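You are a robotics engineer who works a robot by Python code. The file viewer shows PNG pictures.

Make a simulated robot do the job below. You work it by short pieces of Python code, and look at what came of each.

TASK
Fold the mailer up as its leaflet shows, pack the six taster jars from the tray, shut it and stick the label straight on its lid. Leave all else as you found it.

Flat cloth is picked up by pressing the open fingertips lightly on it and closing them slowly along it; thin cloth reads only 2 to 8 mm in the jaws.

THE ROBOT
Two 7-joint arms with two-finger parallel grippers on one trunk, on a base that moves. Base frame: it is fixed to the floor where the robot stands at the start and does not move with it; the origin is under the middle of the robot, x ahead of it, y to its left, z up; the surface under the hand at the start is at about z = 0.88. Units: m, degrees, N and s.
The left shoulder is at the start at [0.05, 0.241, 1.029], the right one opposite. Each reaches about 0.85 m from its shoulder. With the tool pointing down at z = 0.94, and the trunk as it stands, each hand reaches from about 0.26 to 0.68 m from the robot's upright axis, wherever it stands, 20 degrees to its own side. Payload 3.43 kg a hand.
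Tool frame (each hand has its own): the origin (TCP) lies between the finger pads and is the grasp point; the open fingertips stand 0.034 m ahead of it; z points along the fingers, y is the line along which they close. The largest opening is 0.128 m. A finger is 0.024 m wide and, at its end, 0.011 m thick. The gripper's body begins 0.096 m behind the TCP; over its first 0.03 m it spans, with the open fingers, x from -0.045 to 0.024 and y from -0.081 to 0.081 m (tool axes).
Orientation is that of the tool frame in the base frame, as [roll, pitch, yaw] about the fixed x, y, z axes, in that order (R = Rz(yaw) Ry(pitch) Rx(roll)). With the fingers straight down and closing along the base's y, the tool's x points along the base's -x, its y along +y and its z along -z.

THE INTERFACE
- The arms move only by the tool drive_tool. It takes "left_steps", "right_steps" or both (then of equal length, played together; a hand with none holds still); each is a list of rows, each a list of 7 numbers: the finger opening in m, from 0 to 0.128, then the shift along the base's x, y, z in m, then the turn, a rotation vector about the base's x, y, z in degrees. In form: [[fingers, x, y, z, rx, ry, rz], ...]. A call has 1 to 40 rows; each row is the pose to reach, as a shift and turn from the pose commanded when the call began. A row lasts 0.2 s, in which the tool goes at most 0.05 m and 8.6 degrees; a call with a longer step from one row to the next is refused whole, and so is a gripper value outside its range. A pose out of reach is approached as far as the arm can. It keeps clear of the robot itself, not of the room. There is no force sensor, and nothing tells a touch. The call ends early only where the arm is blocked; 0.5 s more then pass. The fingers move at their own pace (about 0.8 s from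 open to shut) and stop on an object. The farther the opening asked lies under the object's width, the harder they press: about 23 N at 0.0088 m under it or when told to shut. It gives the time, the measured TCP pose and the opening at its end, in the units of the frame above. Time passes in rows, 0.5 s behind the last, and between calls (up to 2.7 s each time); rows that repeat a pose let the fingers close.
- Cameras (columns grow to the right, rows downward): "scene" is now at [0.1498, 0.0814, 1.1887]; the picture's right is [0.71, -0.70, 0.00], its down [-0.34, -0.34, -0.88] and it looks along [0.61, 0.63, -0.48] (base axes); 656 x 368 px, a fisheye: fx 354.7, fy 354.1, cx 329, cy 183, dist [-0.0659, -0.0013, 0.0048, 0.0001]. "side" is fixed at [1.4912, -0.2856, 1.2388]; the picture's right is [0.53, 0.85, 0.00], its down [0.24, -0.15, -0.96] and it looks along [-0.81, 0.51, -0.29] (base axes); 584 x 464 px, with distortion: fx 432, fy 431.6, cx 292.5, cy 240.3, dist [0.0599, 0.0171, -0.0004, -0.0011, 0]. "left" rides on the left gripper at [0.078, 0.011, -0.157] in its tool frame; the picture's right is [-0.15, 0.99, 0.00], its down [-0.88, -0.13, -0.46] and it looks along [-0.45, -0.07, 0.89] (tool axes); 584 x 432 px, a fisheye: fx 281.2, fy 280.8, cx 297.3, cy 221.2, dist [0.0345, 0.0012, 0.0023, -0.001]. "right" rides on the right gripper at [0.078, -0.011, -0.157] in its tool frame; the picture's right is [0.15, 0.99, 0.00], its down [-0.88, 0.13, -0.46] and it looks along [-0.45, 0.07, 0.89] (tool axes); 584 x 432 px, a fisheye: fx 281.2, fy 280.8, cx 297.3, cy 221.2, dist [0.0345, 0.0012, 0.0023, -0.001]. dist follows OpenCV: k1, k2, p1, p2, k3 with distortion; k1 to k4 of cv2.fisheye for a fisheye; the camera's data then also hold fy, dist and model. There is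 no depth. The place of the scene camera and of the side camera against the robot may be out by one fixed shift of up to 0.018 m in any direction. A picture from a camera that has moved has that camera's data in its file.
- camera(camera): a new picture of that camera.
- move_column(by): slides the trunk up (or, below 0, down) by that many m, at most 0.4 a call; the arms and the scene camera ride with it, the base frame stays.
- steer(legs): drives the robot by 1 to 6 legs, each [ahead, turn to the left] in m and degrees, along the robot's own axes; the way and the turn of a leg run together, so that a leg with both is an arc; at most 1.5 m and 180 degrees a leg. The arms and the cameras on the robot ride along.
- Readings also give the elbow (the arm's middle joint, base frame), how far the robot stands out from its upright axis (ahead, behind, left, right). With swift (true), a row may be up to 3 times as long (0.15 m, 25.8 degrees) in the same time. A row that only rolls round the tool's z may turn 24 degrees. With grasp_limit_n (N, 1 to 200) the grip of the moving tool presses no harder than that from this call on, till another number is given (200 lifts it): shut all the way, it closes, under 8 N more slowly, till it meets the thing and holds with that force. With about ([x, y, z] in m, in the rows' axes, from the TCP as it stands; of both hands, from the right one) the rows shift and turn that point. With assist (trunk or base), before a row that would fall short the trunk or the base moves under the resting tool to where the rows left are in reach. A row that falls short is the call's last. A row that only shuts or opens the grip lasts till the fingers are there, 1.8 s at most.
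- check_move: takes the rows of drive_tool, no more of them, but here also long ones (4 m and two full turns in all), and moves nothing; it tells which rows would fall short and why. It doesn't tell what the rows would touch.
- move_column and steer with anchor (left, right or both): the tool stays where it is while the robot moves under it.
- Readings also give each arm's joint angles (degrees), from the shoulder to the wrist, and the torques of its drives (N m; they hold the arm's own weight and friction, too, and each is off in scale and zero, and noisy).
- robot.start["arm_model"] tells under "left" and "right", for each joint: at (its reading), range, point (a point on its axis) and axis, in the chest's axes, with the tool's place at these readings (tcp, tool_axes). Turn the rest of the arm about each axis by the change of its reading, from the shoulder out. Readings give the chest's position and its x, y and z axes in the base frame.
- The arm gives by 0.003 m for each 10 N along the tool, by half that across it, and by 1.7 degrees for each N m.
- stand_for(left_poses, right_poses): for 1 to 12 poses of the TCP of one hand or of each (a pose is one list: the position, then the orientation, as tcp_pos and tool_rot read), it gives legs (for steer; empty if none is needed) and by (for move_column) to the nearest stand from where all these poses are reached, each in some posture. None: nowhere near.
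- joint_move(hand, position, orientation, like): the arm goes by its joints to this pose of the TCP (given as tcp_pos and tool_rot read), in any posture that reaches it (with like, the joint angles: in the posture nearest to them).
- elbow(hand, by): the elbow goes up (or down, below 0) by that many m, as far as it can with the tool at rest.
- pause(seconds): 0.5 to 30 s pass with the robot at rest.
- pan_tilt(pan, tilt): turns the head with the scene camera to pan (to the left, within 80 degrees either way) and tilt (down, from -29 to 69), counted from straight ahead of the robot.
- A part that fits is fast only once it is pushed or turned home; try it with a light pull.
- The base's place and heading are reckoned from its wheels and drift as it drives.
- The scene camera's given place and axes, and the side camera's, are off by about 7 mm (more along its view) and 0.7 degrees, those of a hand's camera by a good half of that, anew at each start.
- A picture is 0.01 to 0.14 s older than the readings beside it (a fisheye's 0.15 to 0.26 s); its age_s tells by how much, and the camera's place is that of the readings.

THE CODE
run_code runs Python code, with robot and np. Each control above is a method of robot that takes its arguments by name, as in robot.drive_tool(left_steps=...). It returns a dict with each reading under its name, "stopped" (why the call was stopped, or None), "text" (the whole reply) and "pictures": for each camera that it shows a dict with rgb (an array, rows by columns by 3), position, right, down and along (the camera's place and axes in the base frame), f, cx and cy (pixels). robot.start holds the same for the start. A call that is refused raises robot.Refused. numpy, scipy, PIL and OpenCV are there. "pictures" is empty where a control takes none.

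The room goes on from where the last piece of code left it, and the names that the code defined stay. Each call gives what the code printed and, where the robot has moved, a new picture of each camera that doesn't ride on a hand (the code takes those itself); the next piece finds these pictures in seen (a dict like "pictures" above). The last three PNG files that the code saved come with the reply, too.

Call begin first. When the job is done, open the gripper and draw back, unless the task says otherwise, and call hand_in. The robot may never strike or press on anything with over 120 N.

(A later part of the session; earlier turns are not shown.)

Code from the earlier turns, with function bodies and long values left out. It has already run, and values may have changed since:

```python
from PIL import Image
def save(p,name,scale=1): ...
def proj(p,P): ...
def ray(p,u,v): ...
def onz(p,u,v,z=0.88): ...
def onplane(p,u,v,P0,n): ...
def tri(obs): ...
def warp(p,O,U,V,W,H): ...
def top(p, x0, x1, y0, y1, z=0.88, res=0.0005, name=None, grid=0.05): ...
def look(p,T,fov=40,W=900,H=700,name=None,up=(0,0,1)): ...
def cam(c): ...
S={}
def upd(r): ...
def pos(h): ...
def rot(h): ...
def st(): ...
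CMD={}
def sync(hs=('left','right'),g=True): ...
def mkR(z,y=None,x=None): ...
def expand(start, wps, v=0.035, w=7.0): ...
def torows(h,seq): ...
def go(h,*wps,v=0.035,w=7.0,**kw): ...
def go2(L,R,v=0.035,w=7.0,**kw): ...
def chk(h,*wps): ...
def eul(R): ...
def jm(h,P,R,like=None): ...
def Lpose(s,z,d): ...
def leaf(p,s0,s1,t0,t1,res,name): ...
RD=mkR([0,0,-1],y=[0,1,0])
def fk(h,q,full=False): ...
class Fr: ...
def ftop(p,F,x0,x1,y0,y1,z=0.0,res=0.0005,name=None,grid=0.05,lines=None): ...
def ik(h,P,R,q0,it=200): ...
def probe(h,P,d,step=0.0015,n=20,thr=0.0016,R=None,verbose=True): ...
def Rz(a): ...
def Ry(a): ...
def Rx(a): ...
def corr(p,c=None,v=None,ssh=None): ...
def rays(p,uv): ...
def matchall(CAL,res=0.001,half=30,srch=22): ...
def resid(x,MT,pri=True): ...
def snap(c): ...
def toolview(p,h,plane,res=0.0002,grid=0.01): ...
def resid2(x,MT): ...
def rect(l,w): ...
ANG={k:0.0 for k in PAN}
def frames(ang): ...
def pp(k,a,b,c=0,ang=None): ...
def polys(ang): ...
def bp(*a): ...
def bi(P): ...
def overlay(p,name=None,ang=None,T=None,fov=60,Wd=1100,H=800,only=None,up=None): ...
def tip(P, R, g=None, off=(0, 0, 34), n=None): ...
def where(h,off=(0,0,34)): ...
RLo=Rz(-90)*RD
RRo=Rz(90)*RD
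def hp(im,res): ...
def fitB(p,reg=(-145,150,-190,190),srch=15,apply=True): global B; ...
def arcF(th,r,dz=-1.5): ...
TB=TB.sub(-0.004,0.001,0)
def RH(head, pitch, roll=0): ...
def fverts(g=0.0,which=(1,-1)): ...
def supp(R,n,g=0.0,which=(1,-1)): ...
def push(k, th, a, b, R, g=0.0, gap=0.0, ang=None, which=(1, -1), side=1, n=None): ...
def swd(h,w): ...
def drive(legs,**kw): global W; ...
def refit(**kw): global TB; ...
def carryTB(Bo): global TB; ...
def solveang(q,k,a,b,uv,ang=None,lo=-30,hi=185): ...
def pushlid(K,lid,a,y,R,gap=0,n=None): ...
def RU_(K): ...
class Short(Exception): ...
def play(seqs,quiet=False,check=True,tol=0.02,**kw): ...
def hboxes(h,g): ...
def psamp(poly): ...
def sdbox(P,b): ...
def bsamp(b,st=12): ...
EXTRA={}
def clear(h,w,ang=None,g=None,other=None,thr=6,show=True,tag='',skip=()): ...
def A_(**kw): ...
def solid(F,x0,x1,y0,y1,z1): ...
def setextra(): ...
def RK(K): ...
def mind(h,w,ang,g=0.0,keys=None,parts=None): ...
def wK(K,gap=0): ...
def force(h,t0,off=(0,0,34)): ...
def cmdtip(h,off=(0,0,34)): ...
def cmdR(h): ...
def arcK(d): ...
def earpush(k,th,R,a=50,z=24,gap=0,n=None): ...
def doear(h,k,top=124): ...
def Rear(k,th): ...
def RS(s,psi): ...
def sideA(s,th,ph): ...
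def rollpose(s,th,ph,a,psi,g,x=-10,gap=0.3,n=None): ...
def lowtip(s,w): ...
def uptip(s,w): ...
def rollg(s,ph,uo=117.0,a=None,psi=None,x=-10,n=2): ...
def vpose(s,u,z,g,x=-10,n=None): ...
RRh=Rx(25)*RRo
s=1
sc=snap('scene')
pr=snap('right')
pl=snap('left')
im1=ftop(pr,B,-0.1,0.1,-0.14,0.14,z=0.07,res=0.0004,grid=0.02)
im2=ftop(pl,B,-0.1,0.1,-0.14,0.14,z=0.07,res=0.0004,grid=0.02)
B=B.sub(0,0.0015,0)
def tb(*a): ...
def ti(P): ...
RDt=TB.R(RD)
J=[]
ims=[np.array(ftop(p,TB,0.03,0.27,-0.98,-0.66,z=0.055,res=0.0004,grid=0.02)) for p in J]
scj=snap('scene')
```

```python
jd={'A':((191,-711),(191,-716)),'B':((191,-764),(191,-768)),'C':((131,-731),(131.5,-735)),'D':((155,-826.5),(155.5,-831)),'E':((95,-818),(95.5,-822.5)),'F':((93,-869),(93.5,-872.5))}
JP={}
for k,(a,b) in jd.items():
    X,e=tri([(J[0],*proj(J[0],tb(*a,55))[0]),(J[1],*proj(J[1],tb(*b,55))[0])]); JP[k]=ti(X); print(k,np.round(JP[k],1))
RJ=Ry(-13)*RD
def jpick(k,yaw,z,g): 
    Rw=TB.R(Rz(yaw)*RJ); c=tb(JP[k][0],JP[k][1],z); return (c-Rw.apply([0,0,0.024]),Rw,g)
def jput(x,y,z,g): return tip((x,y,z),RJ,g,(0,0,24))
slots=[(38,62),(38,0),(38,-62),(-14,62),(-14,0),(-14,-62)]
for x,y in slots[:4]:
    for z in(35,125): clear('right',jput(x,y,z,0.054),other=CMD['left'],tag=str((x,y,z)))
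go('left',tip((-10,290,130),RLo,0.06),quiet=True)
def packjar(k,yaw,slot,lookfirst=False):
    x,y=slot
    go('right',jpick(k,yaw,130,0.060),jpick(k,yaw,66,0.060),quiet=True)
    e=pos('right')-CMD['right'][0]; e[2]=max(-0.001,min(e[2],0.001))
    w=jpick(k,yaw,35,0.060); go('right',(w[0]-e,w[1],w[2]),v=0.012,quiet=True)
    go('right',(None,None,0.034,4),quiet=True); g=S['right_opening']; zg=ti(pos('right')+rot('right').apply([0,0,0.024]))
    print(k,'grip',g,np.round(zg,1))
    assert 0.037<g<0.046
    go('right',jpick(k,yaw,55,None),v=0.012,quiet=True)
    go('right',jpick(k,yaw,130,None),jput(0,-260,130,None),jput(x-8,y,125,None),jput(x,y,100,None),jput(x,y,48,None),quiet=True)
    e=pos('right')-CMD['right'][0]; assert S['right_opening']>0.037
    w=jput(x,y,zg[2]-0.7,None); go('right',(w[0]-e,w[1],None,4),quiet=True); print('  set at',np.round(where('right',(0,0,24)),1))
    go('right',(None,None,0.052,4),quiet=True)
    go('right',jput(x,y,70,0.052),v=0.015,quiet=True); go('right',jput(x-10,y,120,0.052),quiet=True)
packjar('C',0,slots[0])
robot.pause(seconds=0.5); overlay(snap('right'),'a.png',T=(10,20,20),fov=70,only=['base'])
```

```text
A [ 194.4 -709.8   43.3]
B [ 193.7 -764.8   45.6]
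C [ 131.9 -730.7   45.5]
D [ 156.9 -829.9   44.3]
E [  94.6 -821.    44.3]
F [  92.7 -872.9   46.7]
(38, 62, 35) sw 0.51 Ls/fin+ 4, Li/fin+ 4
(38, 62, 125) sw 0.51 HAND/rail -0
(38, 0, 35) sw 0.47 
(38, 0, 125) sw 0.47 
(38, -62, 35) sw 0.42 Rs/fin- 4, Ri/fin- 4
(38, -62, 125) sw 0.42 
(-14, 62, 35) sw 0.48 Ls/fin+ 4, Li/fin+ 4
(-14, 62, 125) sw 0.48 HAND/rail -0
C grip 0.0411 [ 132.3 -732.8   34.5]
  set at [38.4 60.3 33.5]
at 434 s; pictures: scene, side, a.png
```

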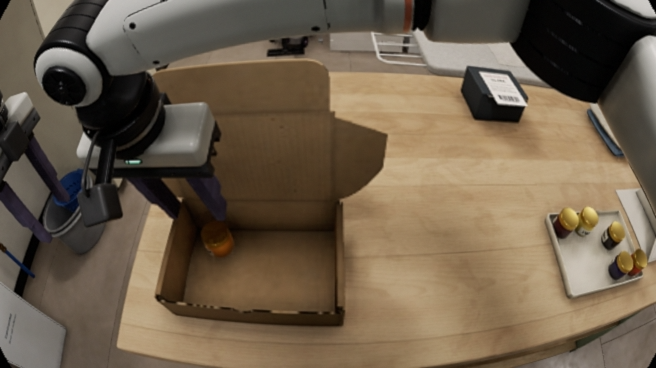

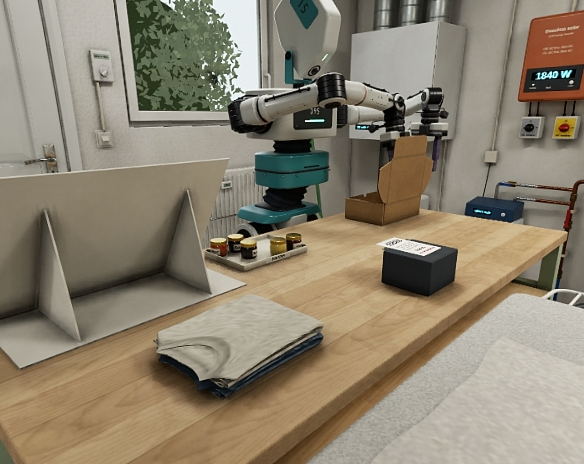

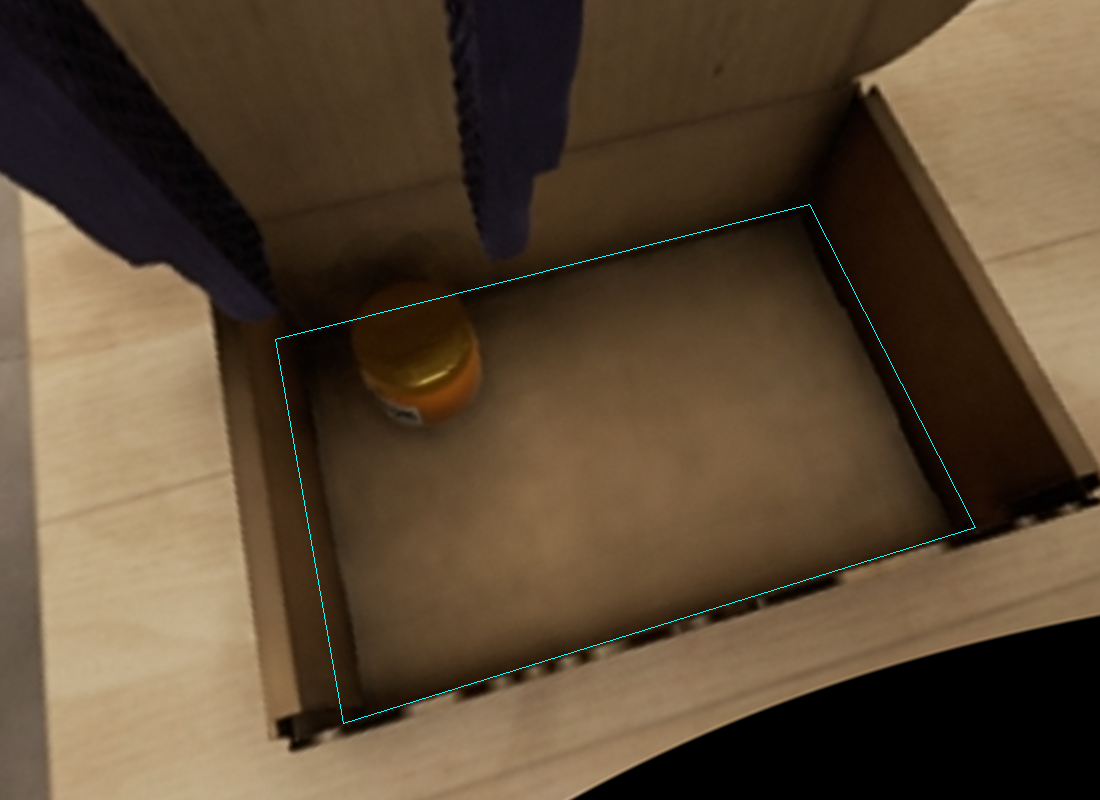

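```python
def back(): go('right',jput(0,-260,135,0.06),quiet=True)
back(); packjar('A',90,slots[1]); back(); packjar('B',0,slots[2])
robot.pause(seconds=0.5); overlay(snap('right'),'a.png',T=(10,-10,20),fov=70,only=['base'])
```

```text
A grip 0.0408 [ 195.8 -711.1   34.5]
  set at [36.  -0.1 33.3]
B grip 0.0409 [ 193.5 -765.1   34.7]
  set at [ 38.1 -62.7  35.2]
at 472 s; pictures: scene, side, a.png
```

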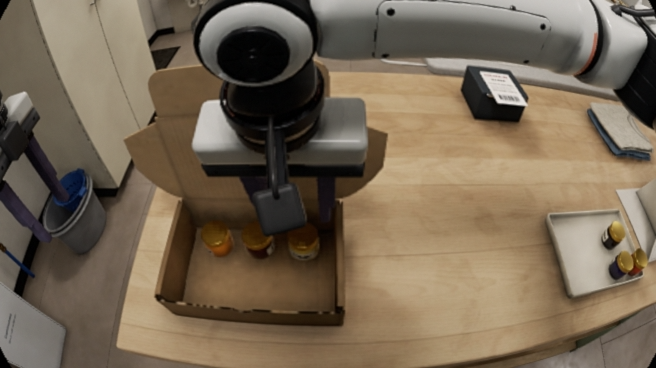

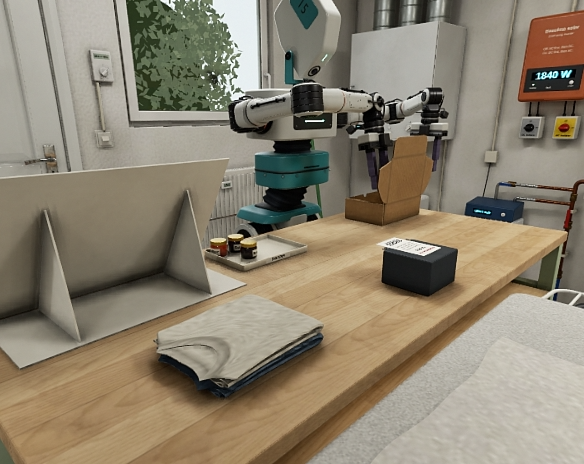

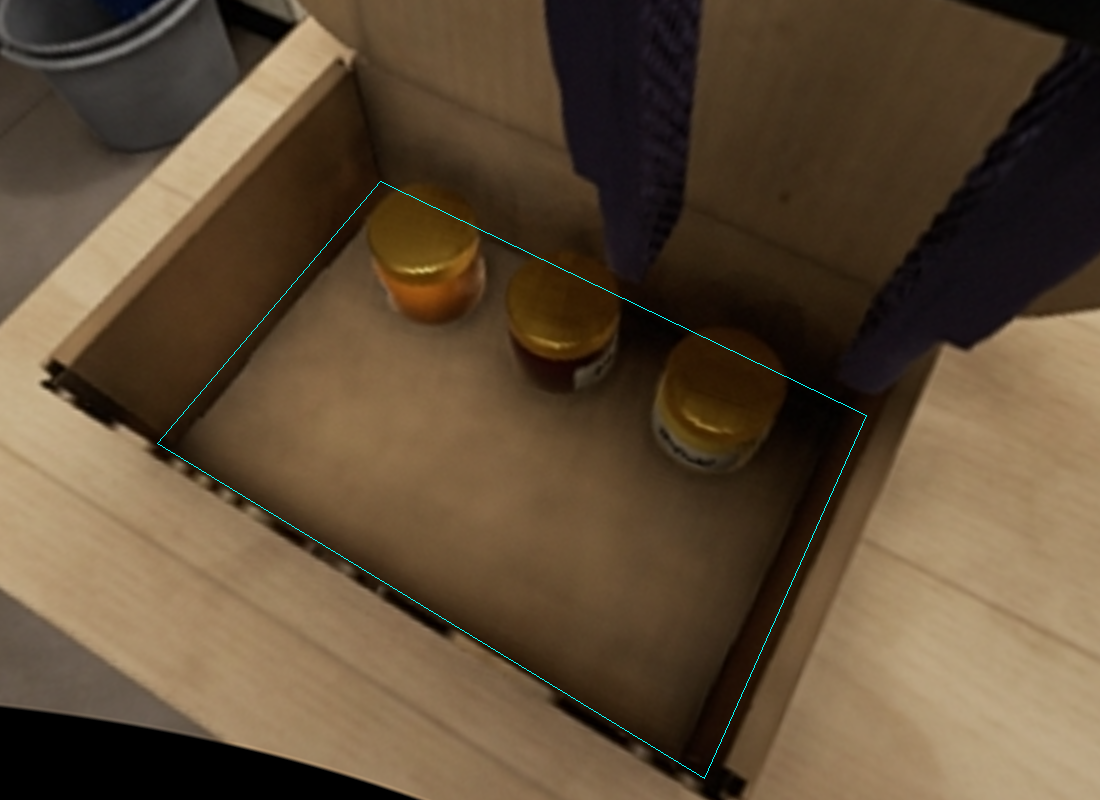

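```python
back(); packjar('D',0,slots[3]); back(); packjar('E',90,slots[4]); back(); packjar('F',0,slots[5])
robot.pause(seconds=0.5); overlay(snap('right'),'a.png',T=(10,-10,20),fov=70,only=['base'])
back(); robot.pause(seconds=0.5); overlay(snap('scene'),'b.png',T=(20,0,100),fov=75)
```

```text
D grip 0.0408 [ 157.7 -830.4   36.1]
  set at [-13.4  62.4  37.3]
E grip 0.041 [  93.3 -821.9   35.4]
  set at [-14.8  -3.   35.1]
F grip 0.0409 [  94.1 -873.    34.6]
  set at [-14.  -62.   33.4]
at 531 s; pictures: scene, side, a.png, b.png
```

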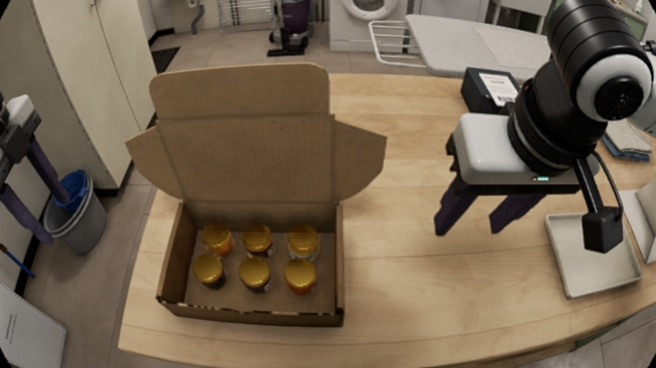

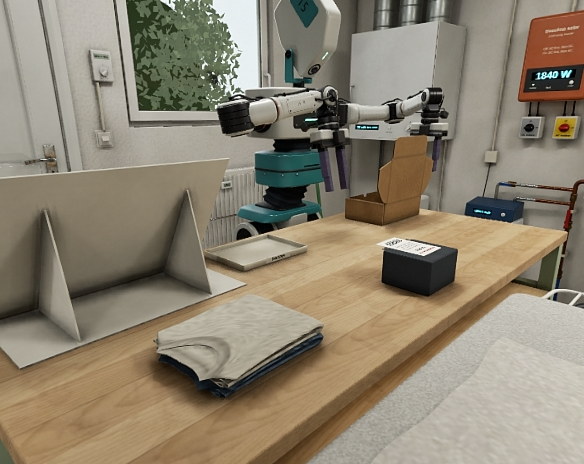

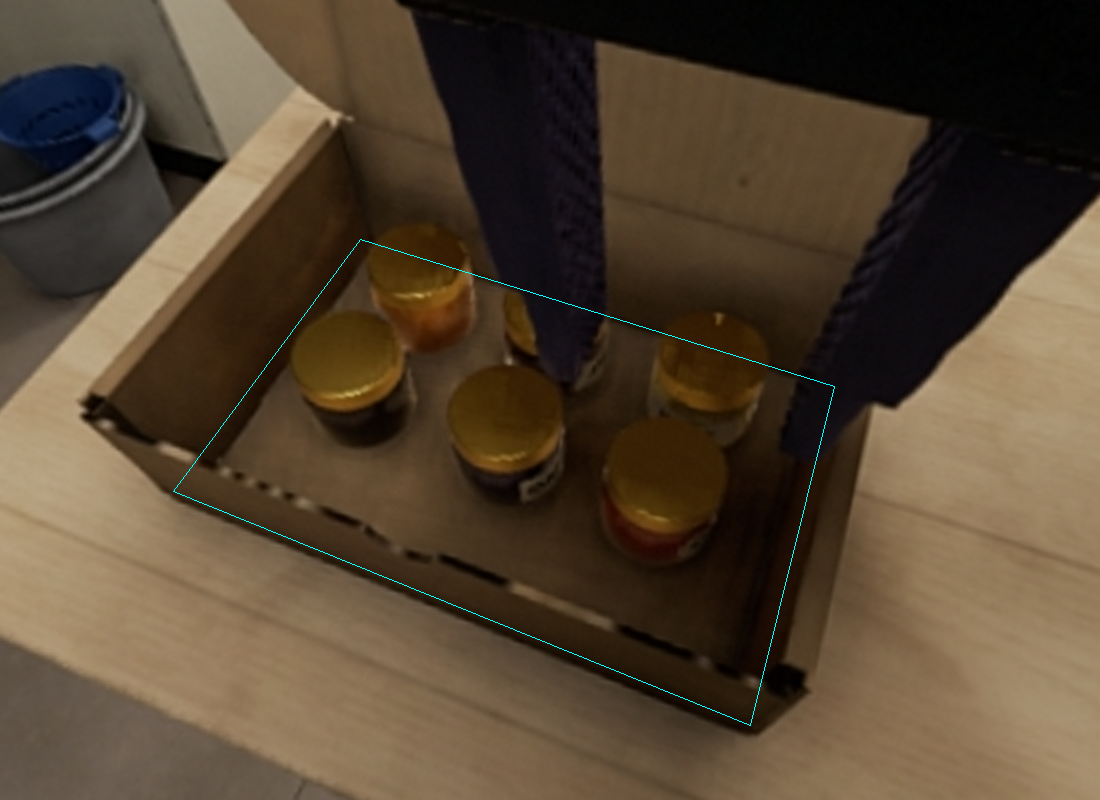

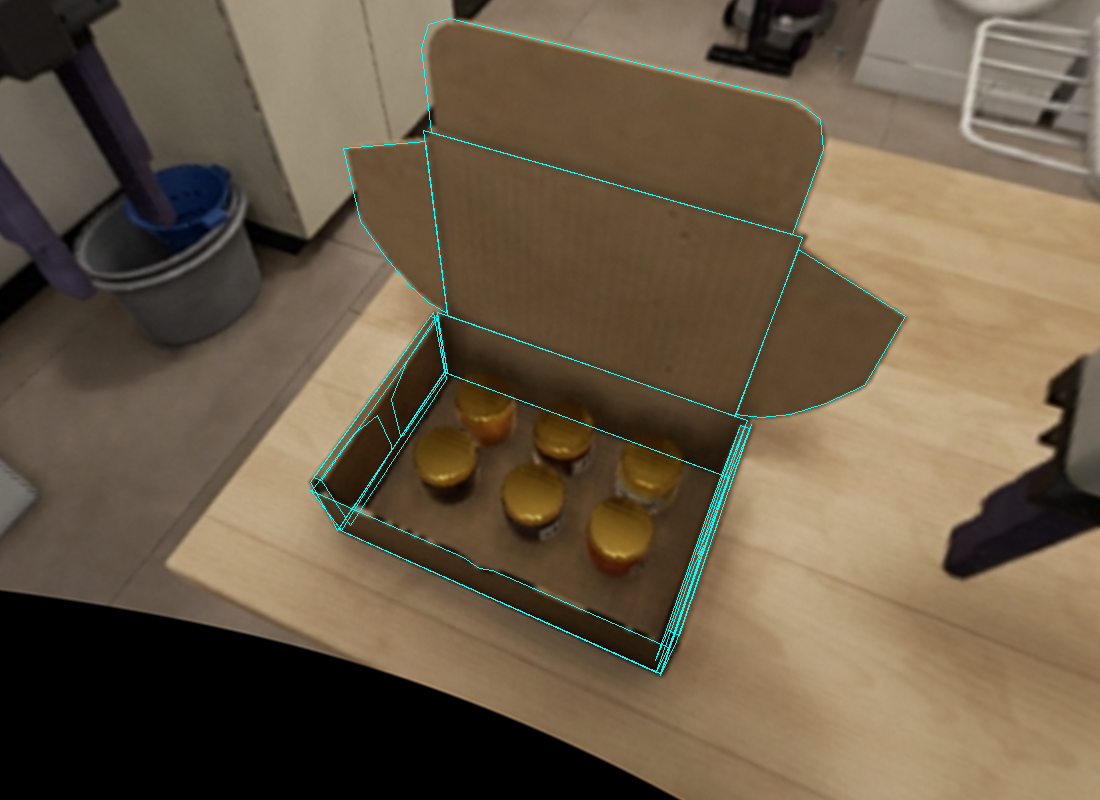

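```python
EXTRA.pop('jars',None)
def lidhold(s,y,g,up=0):
    # s=+1: left hand holds
    Pl,Rl_=frames(ANG)['lid']; tilt=90-(ANG['K']+ANG['lid'])
    R=Ry(tilt)*(Rx(-15)*RLo if s>0 else Rx(15)*RRo)
    return tip(Pl+Rl_.apply([105+up,y+s*up*0.27,0]),R,g)
def Rflap(k,th):
    s=1 if k=='DL' else -1
    return RH(-s*np.interp(th,[0,60,135],[98,85,75]),18)
def flappush(k,th,gap=0,a=44,b=90):
    w=push(k,th,a,-b if k=='DL' else b,Rflap(k,th),gap=gap); return (w[0],w[1],0.0)
wH=lidhold(1,-25,0.04); clear('left',wH,tag='hold'); clear('left',lidhold(1,-25,0.04,120),tag='above')
for th in(0,30,60,90,115,135): clear('right',flappush('DR',th),A_(DR=th),other=wH,tag='DR %d'%th)
chk('left',tip((0,200,300),RLo),lidhold(1,-25,0.04,125),wH)
chk('right',tip((20,-260,160),RH(98,18)),tip((100,-200,160),RH(98,18)),*[flappush('DR',t) for t in(0,45,90,135)])
```

```text
hold sw 0.45 
above sw 0.49 
DR 0 sw 0.48 DR/tip+ -0
DR 30 sw 0.43 DR/tip+ -0
DR 60 sw 0.38 DR/tip+ 0
DR 90 sw 0.35 DR/tip+ 0
DR 115 sw 0.33 DR/tip- -1
DR 135 sw 0.33 DR/tip- 0
every row is in reach
every row is in reach
at 531 s; pictures: scene, side
```

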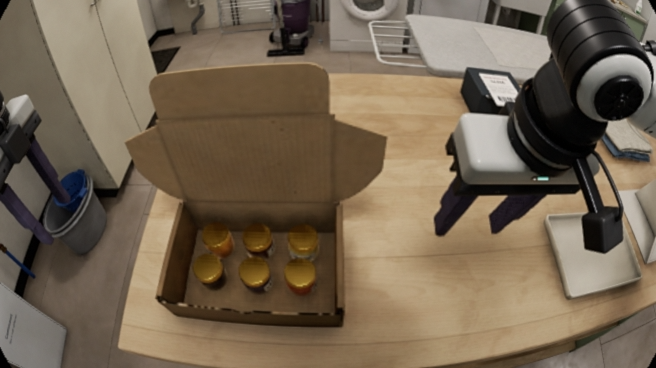

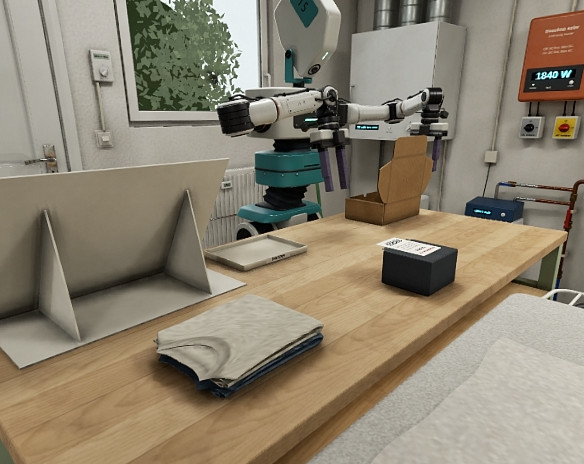

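```python
go2([tip((0,260,310),RLo,0.05),lidhold(1,-25,0.05,130)],[tip((20,-260,160),RH(98,30),0.0),tip((103,-210,160),RH(98,18),0.0)])
robot.pause(seconds=0.5); overlay(snap('left'),'a.png',T=(80,0,250),fov=70,only=['T','lid'])
go('left',lidhold(1,-25,0.05),v=0.025); go('left',(None,None,0.0))
go('right',flappush('DR',0,gap=9),v=0.02,quiet=True)
go('right',*[flappush('DR',t) for t in list(range(0,133,9))+[133]],v=0.015); robot.pause(seconds=0.5)
overlay(snap('scene'),'b.png',T=(60,-50,150),fov=55,ang=A_(DR=133))
go('right',*[flappush('DR',t) for t in range(120,65,-10)],tip((20,-200,160),RH(85,18),0.0),v=0.02); robot.pause(seconds=0.5)
ANG['DR']=92; qs=overlay(snap('scene'),'c.png',T=(60,-50,150),fov=55)
```

```text
left at [0.4704 0.8416 1.2189] err mm [-1.8 -1.6  0.5] rerr [-0.  -0.  -0.2] open 0.0497 q [122.7, 30.2, -98.7, 77.8, 128.2, -94.1, -39.6]
right at [0.5524 0.5963 1.0533] err mm [-2.   1.3  1.8] rerr [-0.2 -0.  -0. ] open 0.0001 q [63.1, 51.0, -65.2, 78.4, 144.2, -74.6, -84.9]
left at [0.4736 0.8061 1.0893] err mm [-0.8 -1.4  0.7] rerr [-0.  -0.  -0.2] open 0.0497 q [112.4, 31.0, -103.6, 91.3, 119.9, -77.2, -33.8]
left at [0.4741 0.8064 1.0893] err mm [-0.3 -1.1  0.7] rerr [-0.  -0.3 -0. ] open 0.0028 q [112.4, 31.1, -103.5, 91.4, 119.7, -77.0, -33.7]
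right at [0.4508 0.7009 1.054 ] err mm [-0.9 -2.5  0.7] rerr [-0.2  0.2  0.3] open 0.0001 q [71.7, 58.4, -88.1, 122.8, 112.6, -15.3, -40.0]
right at [0.4628 0.5807 1.0516] err mm [-1.7 -1.1  0.1] rerr [-0.3 -0.1  0. ] open 0.0001 q [50.2, 73.2, -62.5, 114.4, 145.4, -45.8, -79.7]
at 547 s; pictures: scene, side, a.png, b.png, c.png
```

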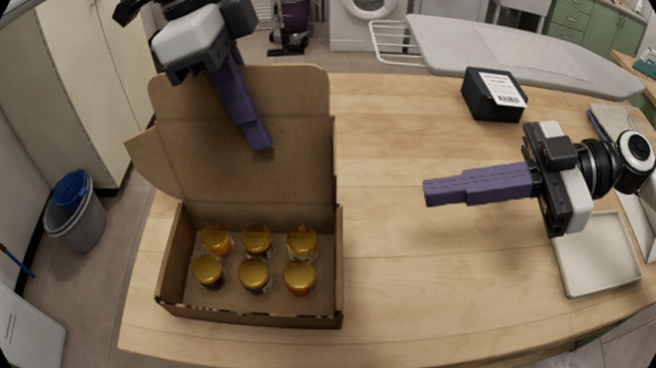

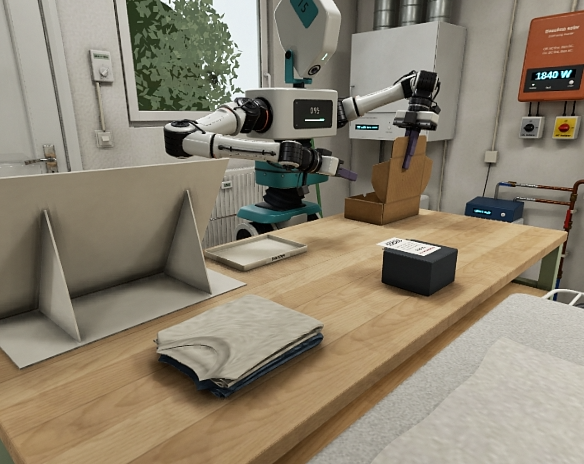

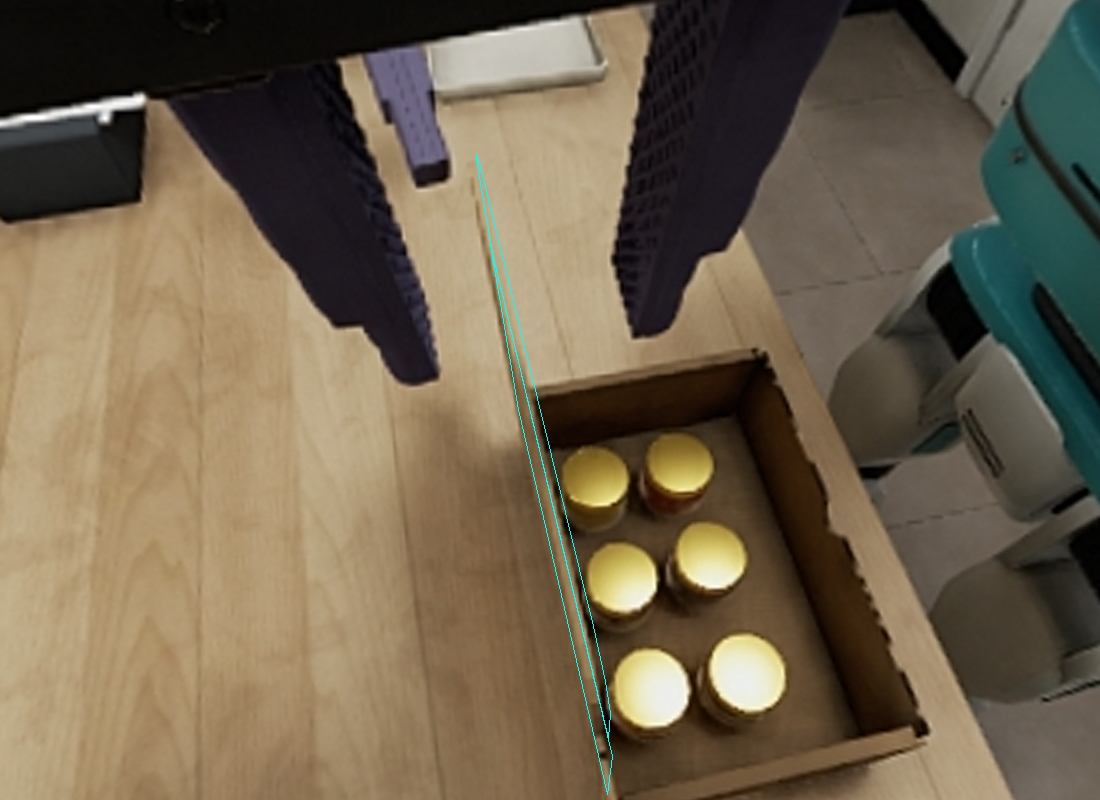

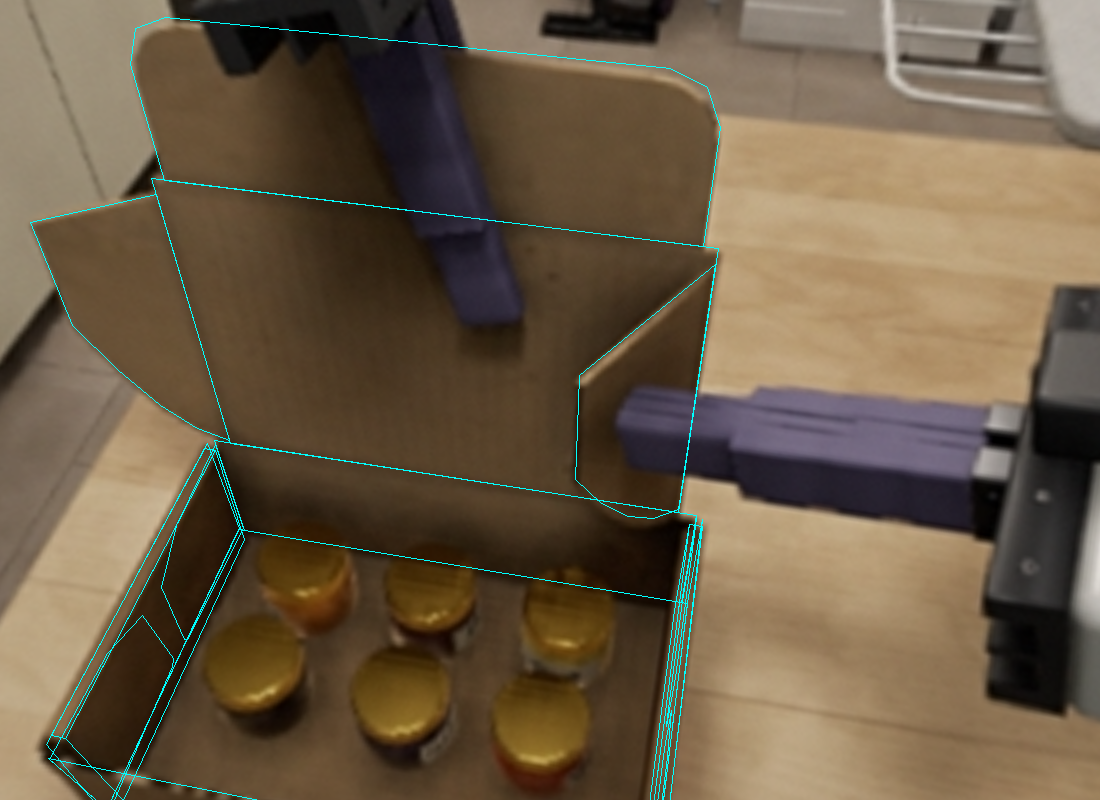

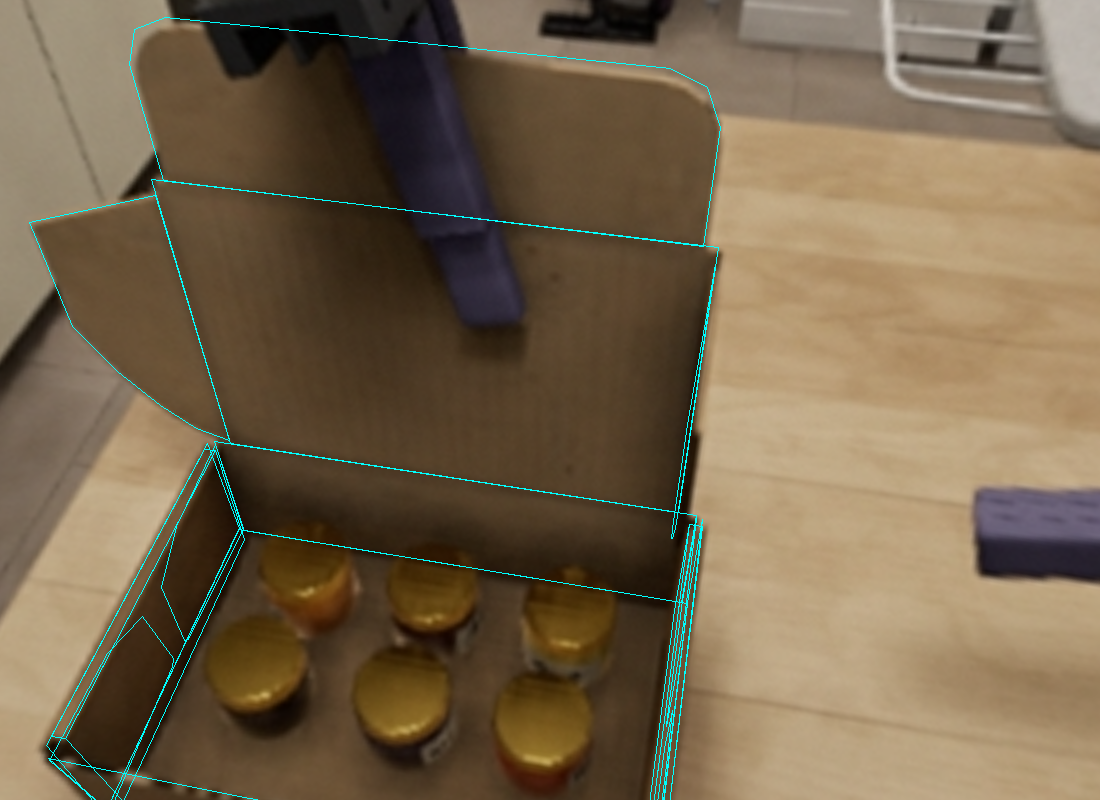

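```python
solveang(qs,'DR',59,116,np.array([699,436]))
go('right',flappush('DR',75),*[flappush('DR',t) for t in (85,95,105,115,125,133,140)],v=0.015); robot.pause(seconds=0.5)
go('right',*[flappush('DR',t) for t in range(125,65,-10)],tip((20,-200,160),RH(85,18),0.0),v=0.02); robot.pause(seconds=1.5)
ANG['DR']=95; qs=overlay(snap('scene'),'c.png',T=(50,-100,150),fov=30,only=['lid','R','Ri','Rs'])
for t in(85,90,95,100): print(t,proj(qs,bp(pp('DR',59,116,0,A_(DR=t)))))
```

```text
DR angle 88.0 px err 9.5
right at [0.4529 0.7053 1.0532] err mm [-0.4 -2.7  0.1] rerr [-0.4  0.2 -0.1] open 0.0001 q [70.7, 57.5, -87.1, 122.5, 107.7, -15.3, -35.4]
right at [0.4621 0.5808 1.0522] err mm [-2.4 -1.   0.7] rerr [ 0.  -0.1 -0.1] open 0.0001 q [49.8, 73.1, -62.6, 114.3, 145.8, -45.7, -80.4]
85 [[606.5853 370.8117]]
90 [[576.1568 371.6948]]
95 [[545.7151 370.6703]]
100 [[515.5723 367.7513]]
at 554 s; pictures: scene, side, c.png
```

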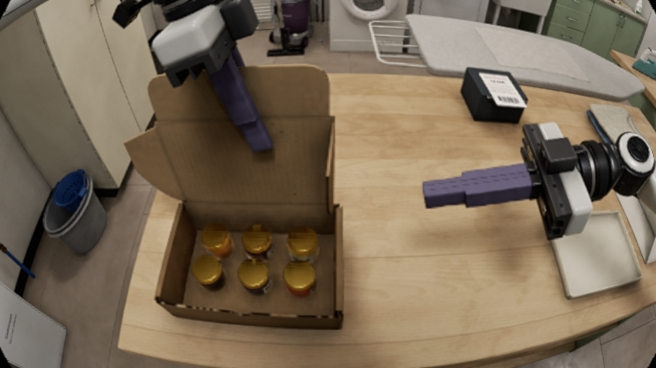

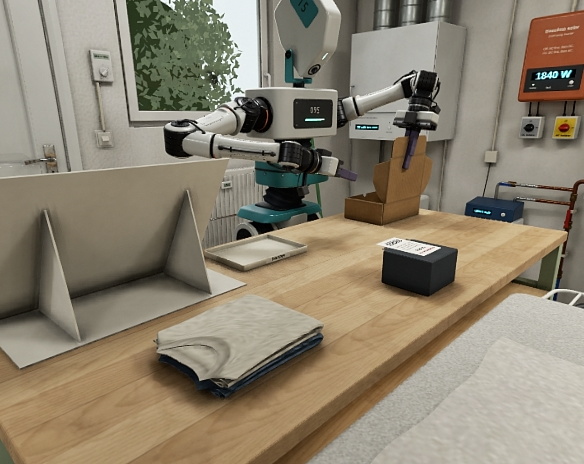

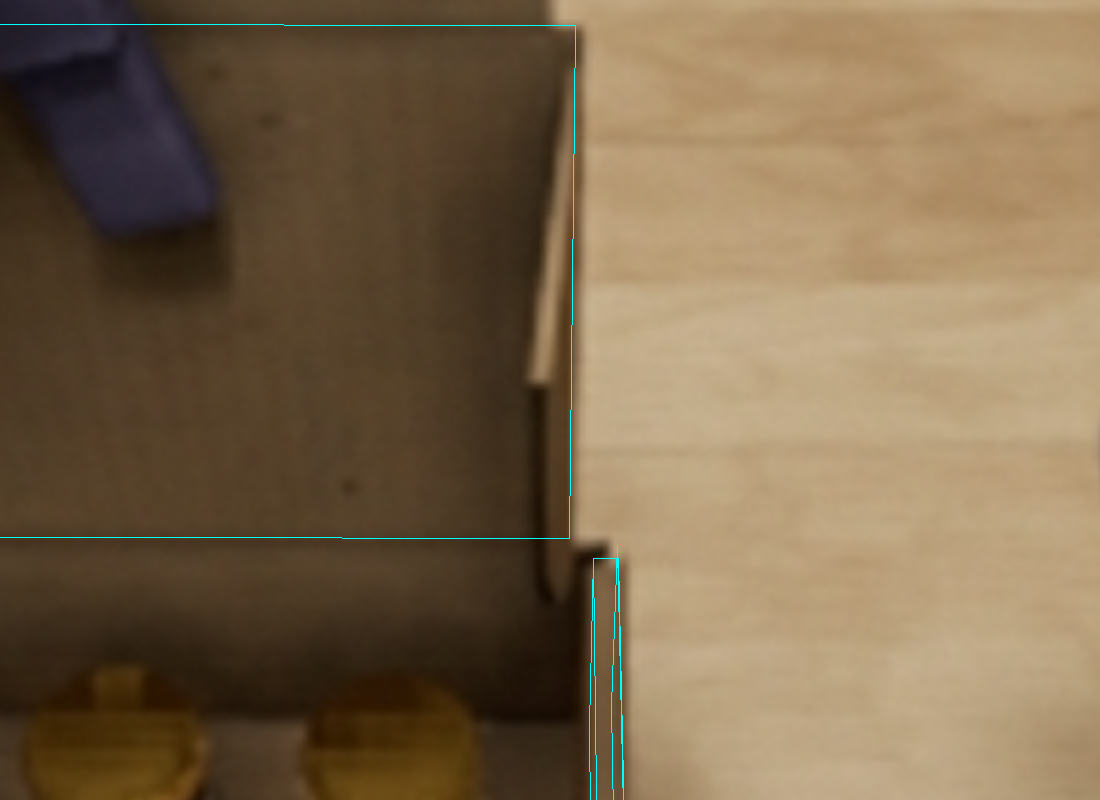

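```python
ANG['DR']=96
go('left',(None,None,0.05)); go('left',lidhold(1,-25,0.05,130),quiet=True)
go2([tip((60,260,290),RH(-95,50),0.0),tip((103,230,175),RH(-98,22),0.0),tip((103,210,160),RH(-98,18),0.0)],[tip((30,-220,300),RH(90,60),0.05),lidhold(-1,25,0.05,130)])
go('right',lidhold(-1,25,0.05),v=0.025); go('right',(None,None,0.0))
go('left',flappush('DL',0,gap=9),v=0.02,quiet=True)
go('left',*[flappush('DL',t) for t in list(range(0,137,9))+[139]],v=0.015); robot.pause(seconds=0.5)
go('left',*[flappush('DL',t) for t in range(125,65,-10)],tip((20,200,160),RH(-85,18),0.0),v=0.02); robot.pause(seconds=1.0)
go('right',(None,None,0.05)); go('right',lidhold(-1,25,0.05,130),quiet=True); robot.pause(seconds=0.5)
ANG['DL']=95; qs=overlay(snap('scene'),'c.png',T=(50,0,150),fov=65); qr=overlay(snap('right'),'a.png',T=(50,0,150),fov=80)
```

```text
left at [0.4739 0.8071 1.0901] err mm [-0.5 -0.4  1.5] rerr [ 0.1 -0.1 -0.3] open 0.0495 q [112.2, 31.1, -103.5, 91.5, 119.6, -77.0, -33.9]
left at [0.4332 1.0627 1.0523] err mm [ 0.1 -0.9  0.8] rerr [-0.2 -0.1 -0.1] open 0.0 q [75.8, 53.4, -82.9, 41.6, 155.9, -106.4, -105.7]
right at [0.4799 0.8055 1.217 ] err mm [-1.7 -1.1 -1.4] rerr [-0.1 -0.1  0.2] open 0.0499 q [110.4, -0.8, -77.0, 56.1, 110.5, -99.6, -25.5]
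right at [0.4645 0.8369 1.0884] err mm [-1.8 -2.  -0.2] rerr [-0.1 -0.1  0.1] open 0.0499 q [98.9, -0.7, -84.5, 67.1, 104.2, -85.3, -20.5]
right at [0.4645 0.8371 1.0884] err mm [-1.8 -1.8 -0.2] rerr [ 0.1 -0.2 -0.2] open 0.0026 q [98.9, -0.7, -84.6, 67.2, 104.1, -85.3, -20.1]
left at [0.3971 0.9174 1.0554] err mm [-1.9  1.3  2.2] rerr [-0.2  0.1 -0.1] open 0.0 q [50.3, 82.2, -64.3, 111.1, 155.8, -45.8, -87.6]
left at [0.3476 1.0307 1.0528] err mm [-0.5 -0.8  1.3] rerr [-0.2 -0.2  0.1] open 0.0 q [48.1, 83.7, -60.9, 87.3, 160.4, -79.2, -100.2]
right at [0.4648 0.8379 1.0891] err mm [-1.5 -1.   0.5] rerr [ 0.  -0.1  0.2] open 0.0501 q [99.0, -0.6, -84.4, 67.1, 104.2, -85.5, -20.5]
at 574 s; pictures: scene, side, c.png, a.png
```

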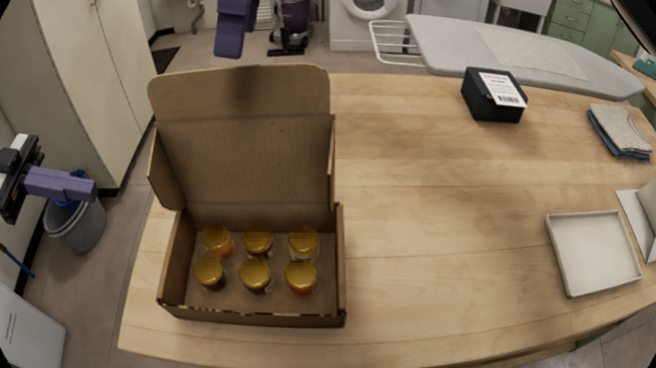

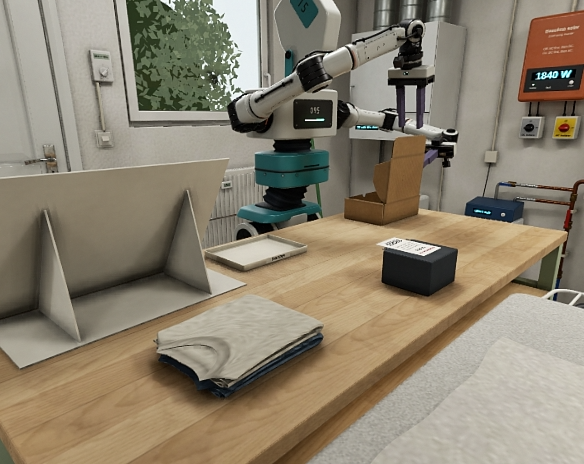

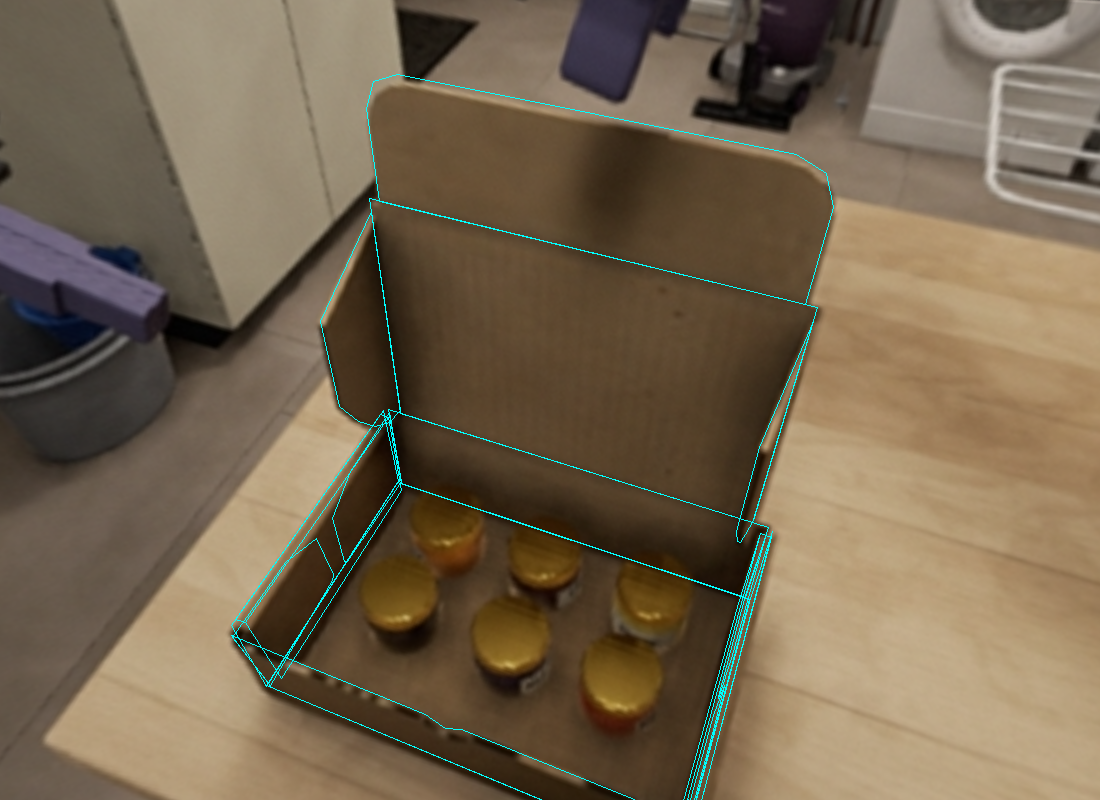

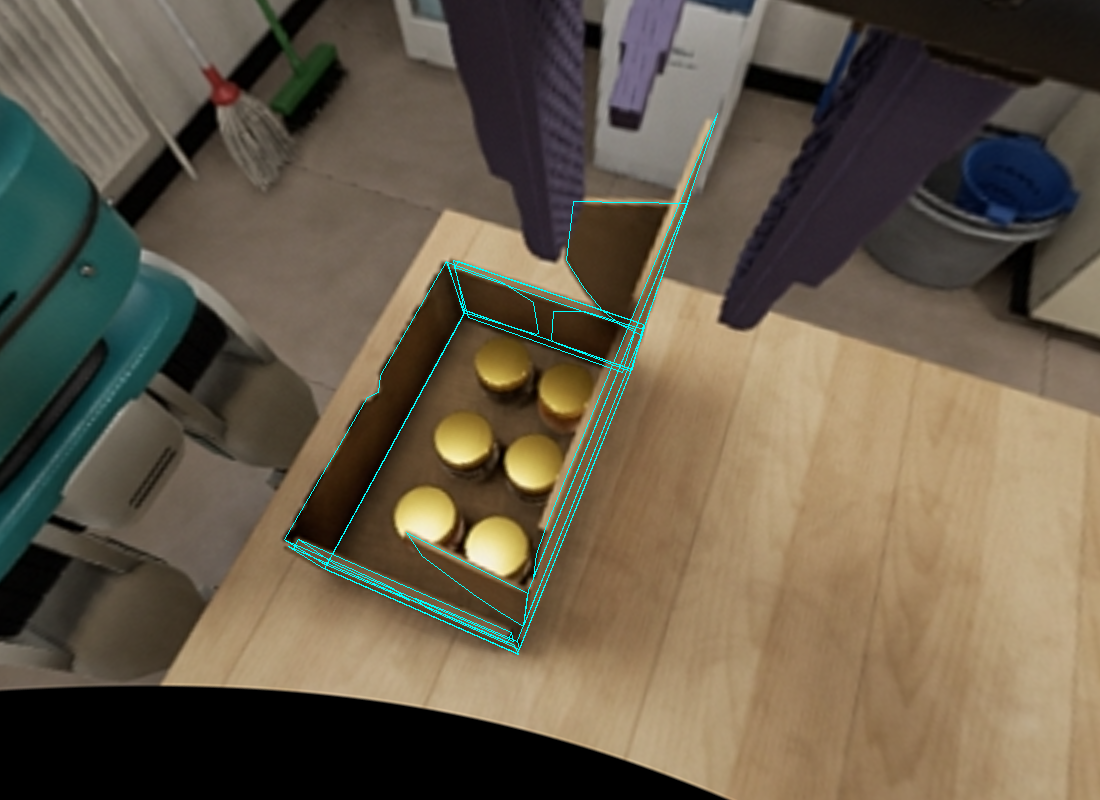

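```python
ANG.update(DR=95,DL=95)
def tuckpose(lam,beta,g,a=40,ytip=-68,out=0,dy=0,n=None,sg=1):
    A=A_(lid=90+lam-ANG['K'],T=beta); P,Rp=frames(A)['T']; d=Rp.apply([1,0,0]); nn=Rp.apply([0,0,1])
    R=mkR([0,1,0],x=-d*sg)
    return tip(P+Rp.apply([a,ytip+dy,-out]),R,g,n=n),A
path=[(-3,0),(3,14),(10,28),(17,42),(24,56),(32,70),(40,84),(48,95),(55,99),(61,99),(65,99),(67.5,99)]
for lam,be in path:
    w,A=tuckpose(lam,be,0.0028); clear('right',w,A,tag='%g %g tip%s'%(lam,be,np.round(pp('T',64,0,0,A)[[0,2]],1)),skip=('T',),thr=4)
for q0 in([60,70,-70,120,130,-30,-80],[60,70,-70,120,-50,30,100],[90,50,-110,120,-100,20,150],[40,60,-50,120,-30,30,90]):
    q=np.array(q0,float); out=[]
    for lam,be in path:
        w,A=tuckpose(lam,be,0.0028); q,e=ik('right',w[0],w[1],q); out.append((np.round(q).astype(int).tolist(),round(e*1000,1)))
    print(q0); [print('  ',o) for o in out[::3]+out[-1:]]
```

```text
-3 0 tip[ 87.  277.7] sw 0.43 
3 14 tip[ 49.9 275. ] sw 0.40 
10 28 tip[ 11.7 262.2] sw 0.38 
17 42 tip[-20.9 240.6] sw 0.35 
24 56 tip[-45.5 212.6] sw 0.34 
32 70 tip[-62.8 178.8] sw 0.34 
40 84 tip[-69.5 144.5] sw 0.34 
48 95 tip[-69.4 115.2] sw 0.35 DR/tip+ 1
55 99 tip[-69.9  95. ] sw 0.36 DR/tip+ -1
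61 99 tip[-71.7  79.6] sw 0.36 DR/tip+ -1
65 99 tip[-72.   69.3] sw 0.37 DR/tip+ -1
67.5 99 tip[-71.9  62.8] sw 0.37 FR/fin+ 3, DR/tip+ -1, R/fin+ 0, Rs/tip+ 1, Rs/fin+ 0, Ri/tip+ 1, Ri/fin+ 1
[60, 70, -70, 120, 130, -30, -80]
   ([60, 45, -64, 98, 153, -43, -78], np.float64(0.0))
   ([39, 50, -50, 117, 138, -38, -132], np.float64(0.1))
   ([0, 20, -11, 124, 96, -70, -172], np.float64(51.3))
   ([80, 49, -129, 115, 42, 38, -146], np.float64(0.0))
   ([77, 49, -127, 113, 40, 39, -153], np.float64(0.1))
[60, 70, -70, 120, -50, 30, 100]
   ([60, 45, -64, 98, -27, 43, 102], np.float64(0.0))
   ([39, 50, -50, 117, -42, 38, 48], np.float64(0.1))
   ([15, 44, -37, 120, -56, 43, -19], np.float64(0.0))
   ([4, 37, -31, 115, -61, 51, -62], np.float64(0.0))
   ([2, 36, -30, 113, -62, 52, -71], np.float64(0.1))
[90, 50, -110, 120, -100, 20, 150]
   ([64, 46, -70, 98, -21, 42, 97], np.float64(0.0))
   ([44, 52, -56, 117, -36, 35, 44], np.float64(0.1))
   ([18, 47, -42, 120, -51, 40, -23], np.float64(0.0))
   ([6, 40, -35, 115, -57, 48, -65], np.float64(0.0))
   ([4, 39, -34, 113, -58, 49, -74], np.float64(0.1))
[40, 60, -50, 120, -30, 30, 90]
   ([57, 44, -60, 98, -31, 44, 105], np.float64(0.0))
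   ([37, 48, -47, 117, -46, 39, 51], np.float64(0.1))
   ([13, 42, -34, 120, -59, 46, -18], np.float64(0.0))
   ([2, 36, -29, 115, -63, 53, -61], np.float64(0.0))
   ([0, 34, -28, 113, -64, 54, -70], np.float64(0.1))
at 574 s; pictures: none, as the robot has not moved
```

```python
w0,A=tuckpose(-3,0,0.03); Rt=B.Rz.inv()*w0[1]
go('right',tip((80,-150,320),RH(90,70),0.03),tip((50,-340,320),RH(90,30),0.03),tip((50,-340,320),Rt,0.03))
wf=tip((50,-340,320),Rt,0.03); q=np.array(S['right_joint angles']); qf=q+[0,0,0,0,-180,0,180]; qf[5]=-q[5]; print(qf)
jm('right',wf[0],wf[1],like=qf)
```

```text
right at [0.5308 0.4511 1.2017] err mm [-0.9 -1.7  0.7] rerr [-0.3  0.1 -0.1] open 0.0304 q [43.1, 71.3, -33.3, 86.7, 164.0, -82.7, -76.6]
[ 43.1  71.3 -33.3  86.7 -16.   82.7 103.4]
right jm [0.5322 0.4533 1.2008] err [ 0.5  0.5 -0.2] q [44.0, 71.4, -34.8, 86.4, -15.1, 82.5, 102.7] elb [0.3083, 0.1301, 1.1488] None
at 584 s; pictures: scene, side
```

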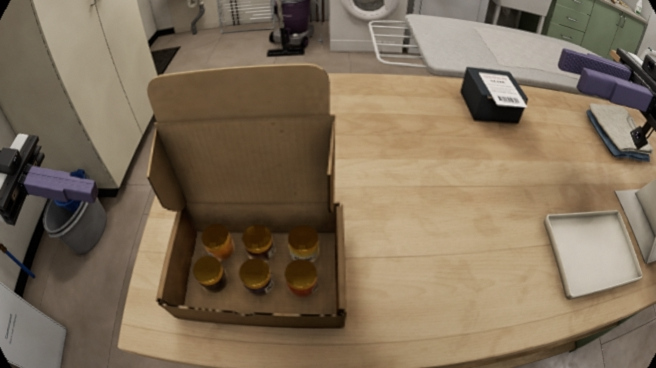

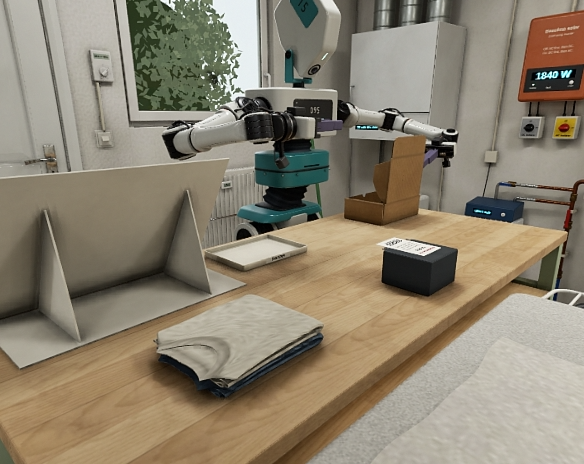

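```python
go2([tip((-65,175,150),RH(-90,30),0.0)],[tuckpose(-3,0,0.03,ytip=-125)[0]])
robot.pause(seconds=0.5)
chk('right',*[tuckpose(l,b,0.003)[0] for l,b in path]); st()
qr=overlay(snap('right'),'a.png',T=(80,-90,230),fov=60,only=['T','lid','DR']); ql=overlay(snap('left'),'b.png',T=(-30,60,70),fov=80)
```

```text
left at [0.2753 0.981  1.0501] err mm [-0.2 -3.   2.1] rerr [-0.3 -0.3  0. ] open 0.0 q [46.2, 97.8, -61.0, 109.4, 153.6, -71.5, -97.9]
right at [0.5113 0.6697 1.1347] err mm [-1.2 -0.2 -0. ] rerr [-0.1 -0.   0.1] open 0.0304 q [48.9, 48.1, -48.6, 97.1, -33.4, 53.6, 106.4]
every row is in reach
left [0.2753, 0.981, 1.0501] [179.5, 60.4, 104.1] open 0.0 q [46.2, 97.8, -61.0, 109.4, 153.6, -71.5, -97.9] elb [-0.066, 1.1505, 1.2463]
right [0.5113, 0.6697, 1.1347] [92.3, 87.0, -163.1] open 0.0304 q [48.9, 48.1, -48.6, 97.1, -33.4, 53.6, 106.4] elb [0.376, 0.2207, 1.09]
t 585.5 base [0.0373, 0.6048, 14.9] chest [0.0392, 0.6078, 1.2208] stopped None
at 586 s; pictures: scene, side, a.png, b.png
```

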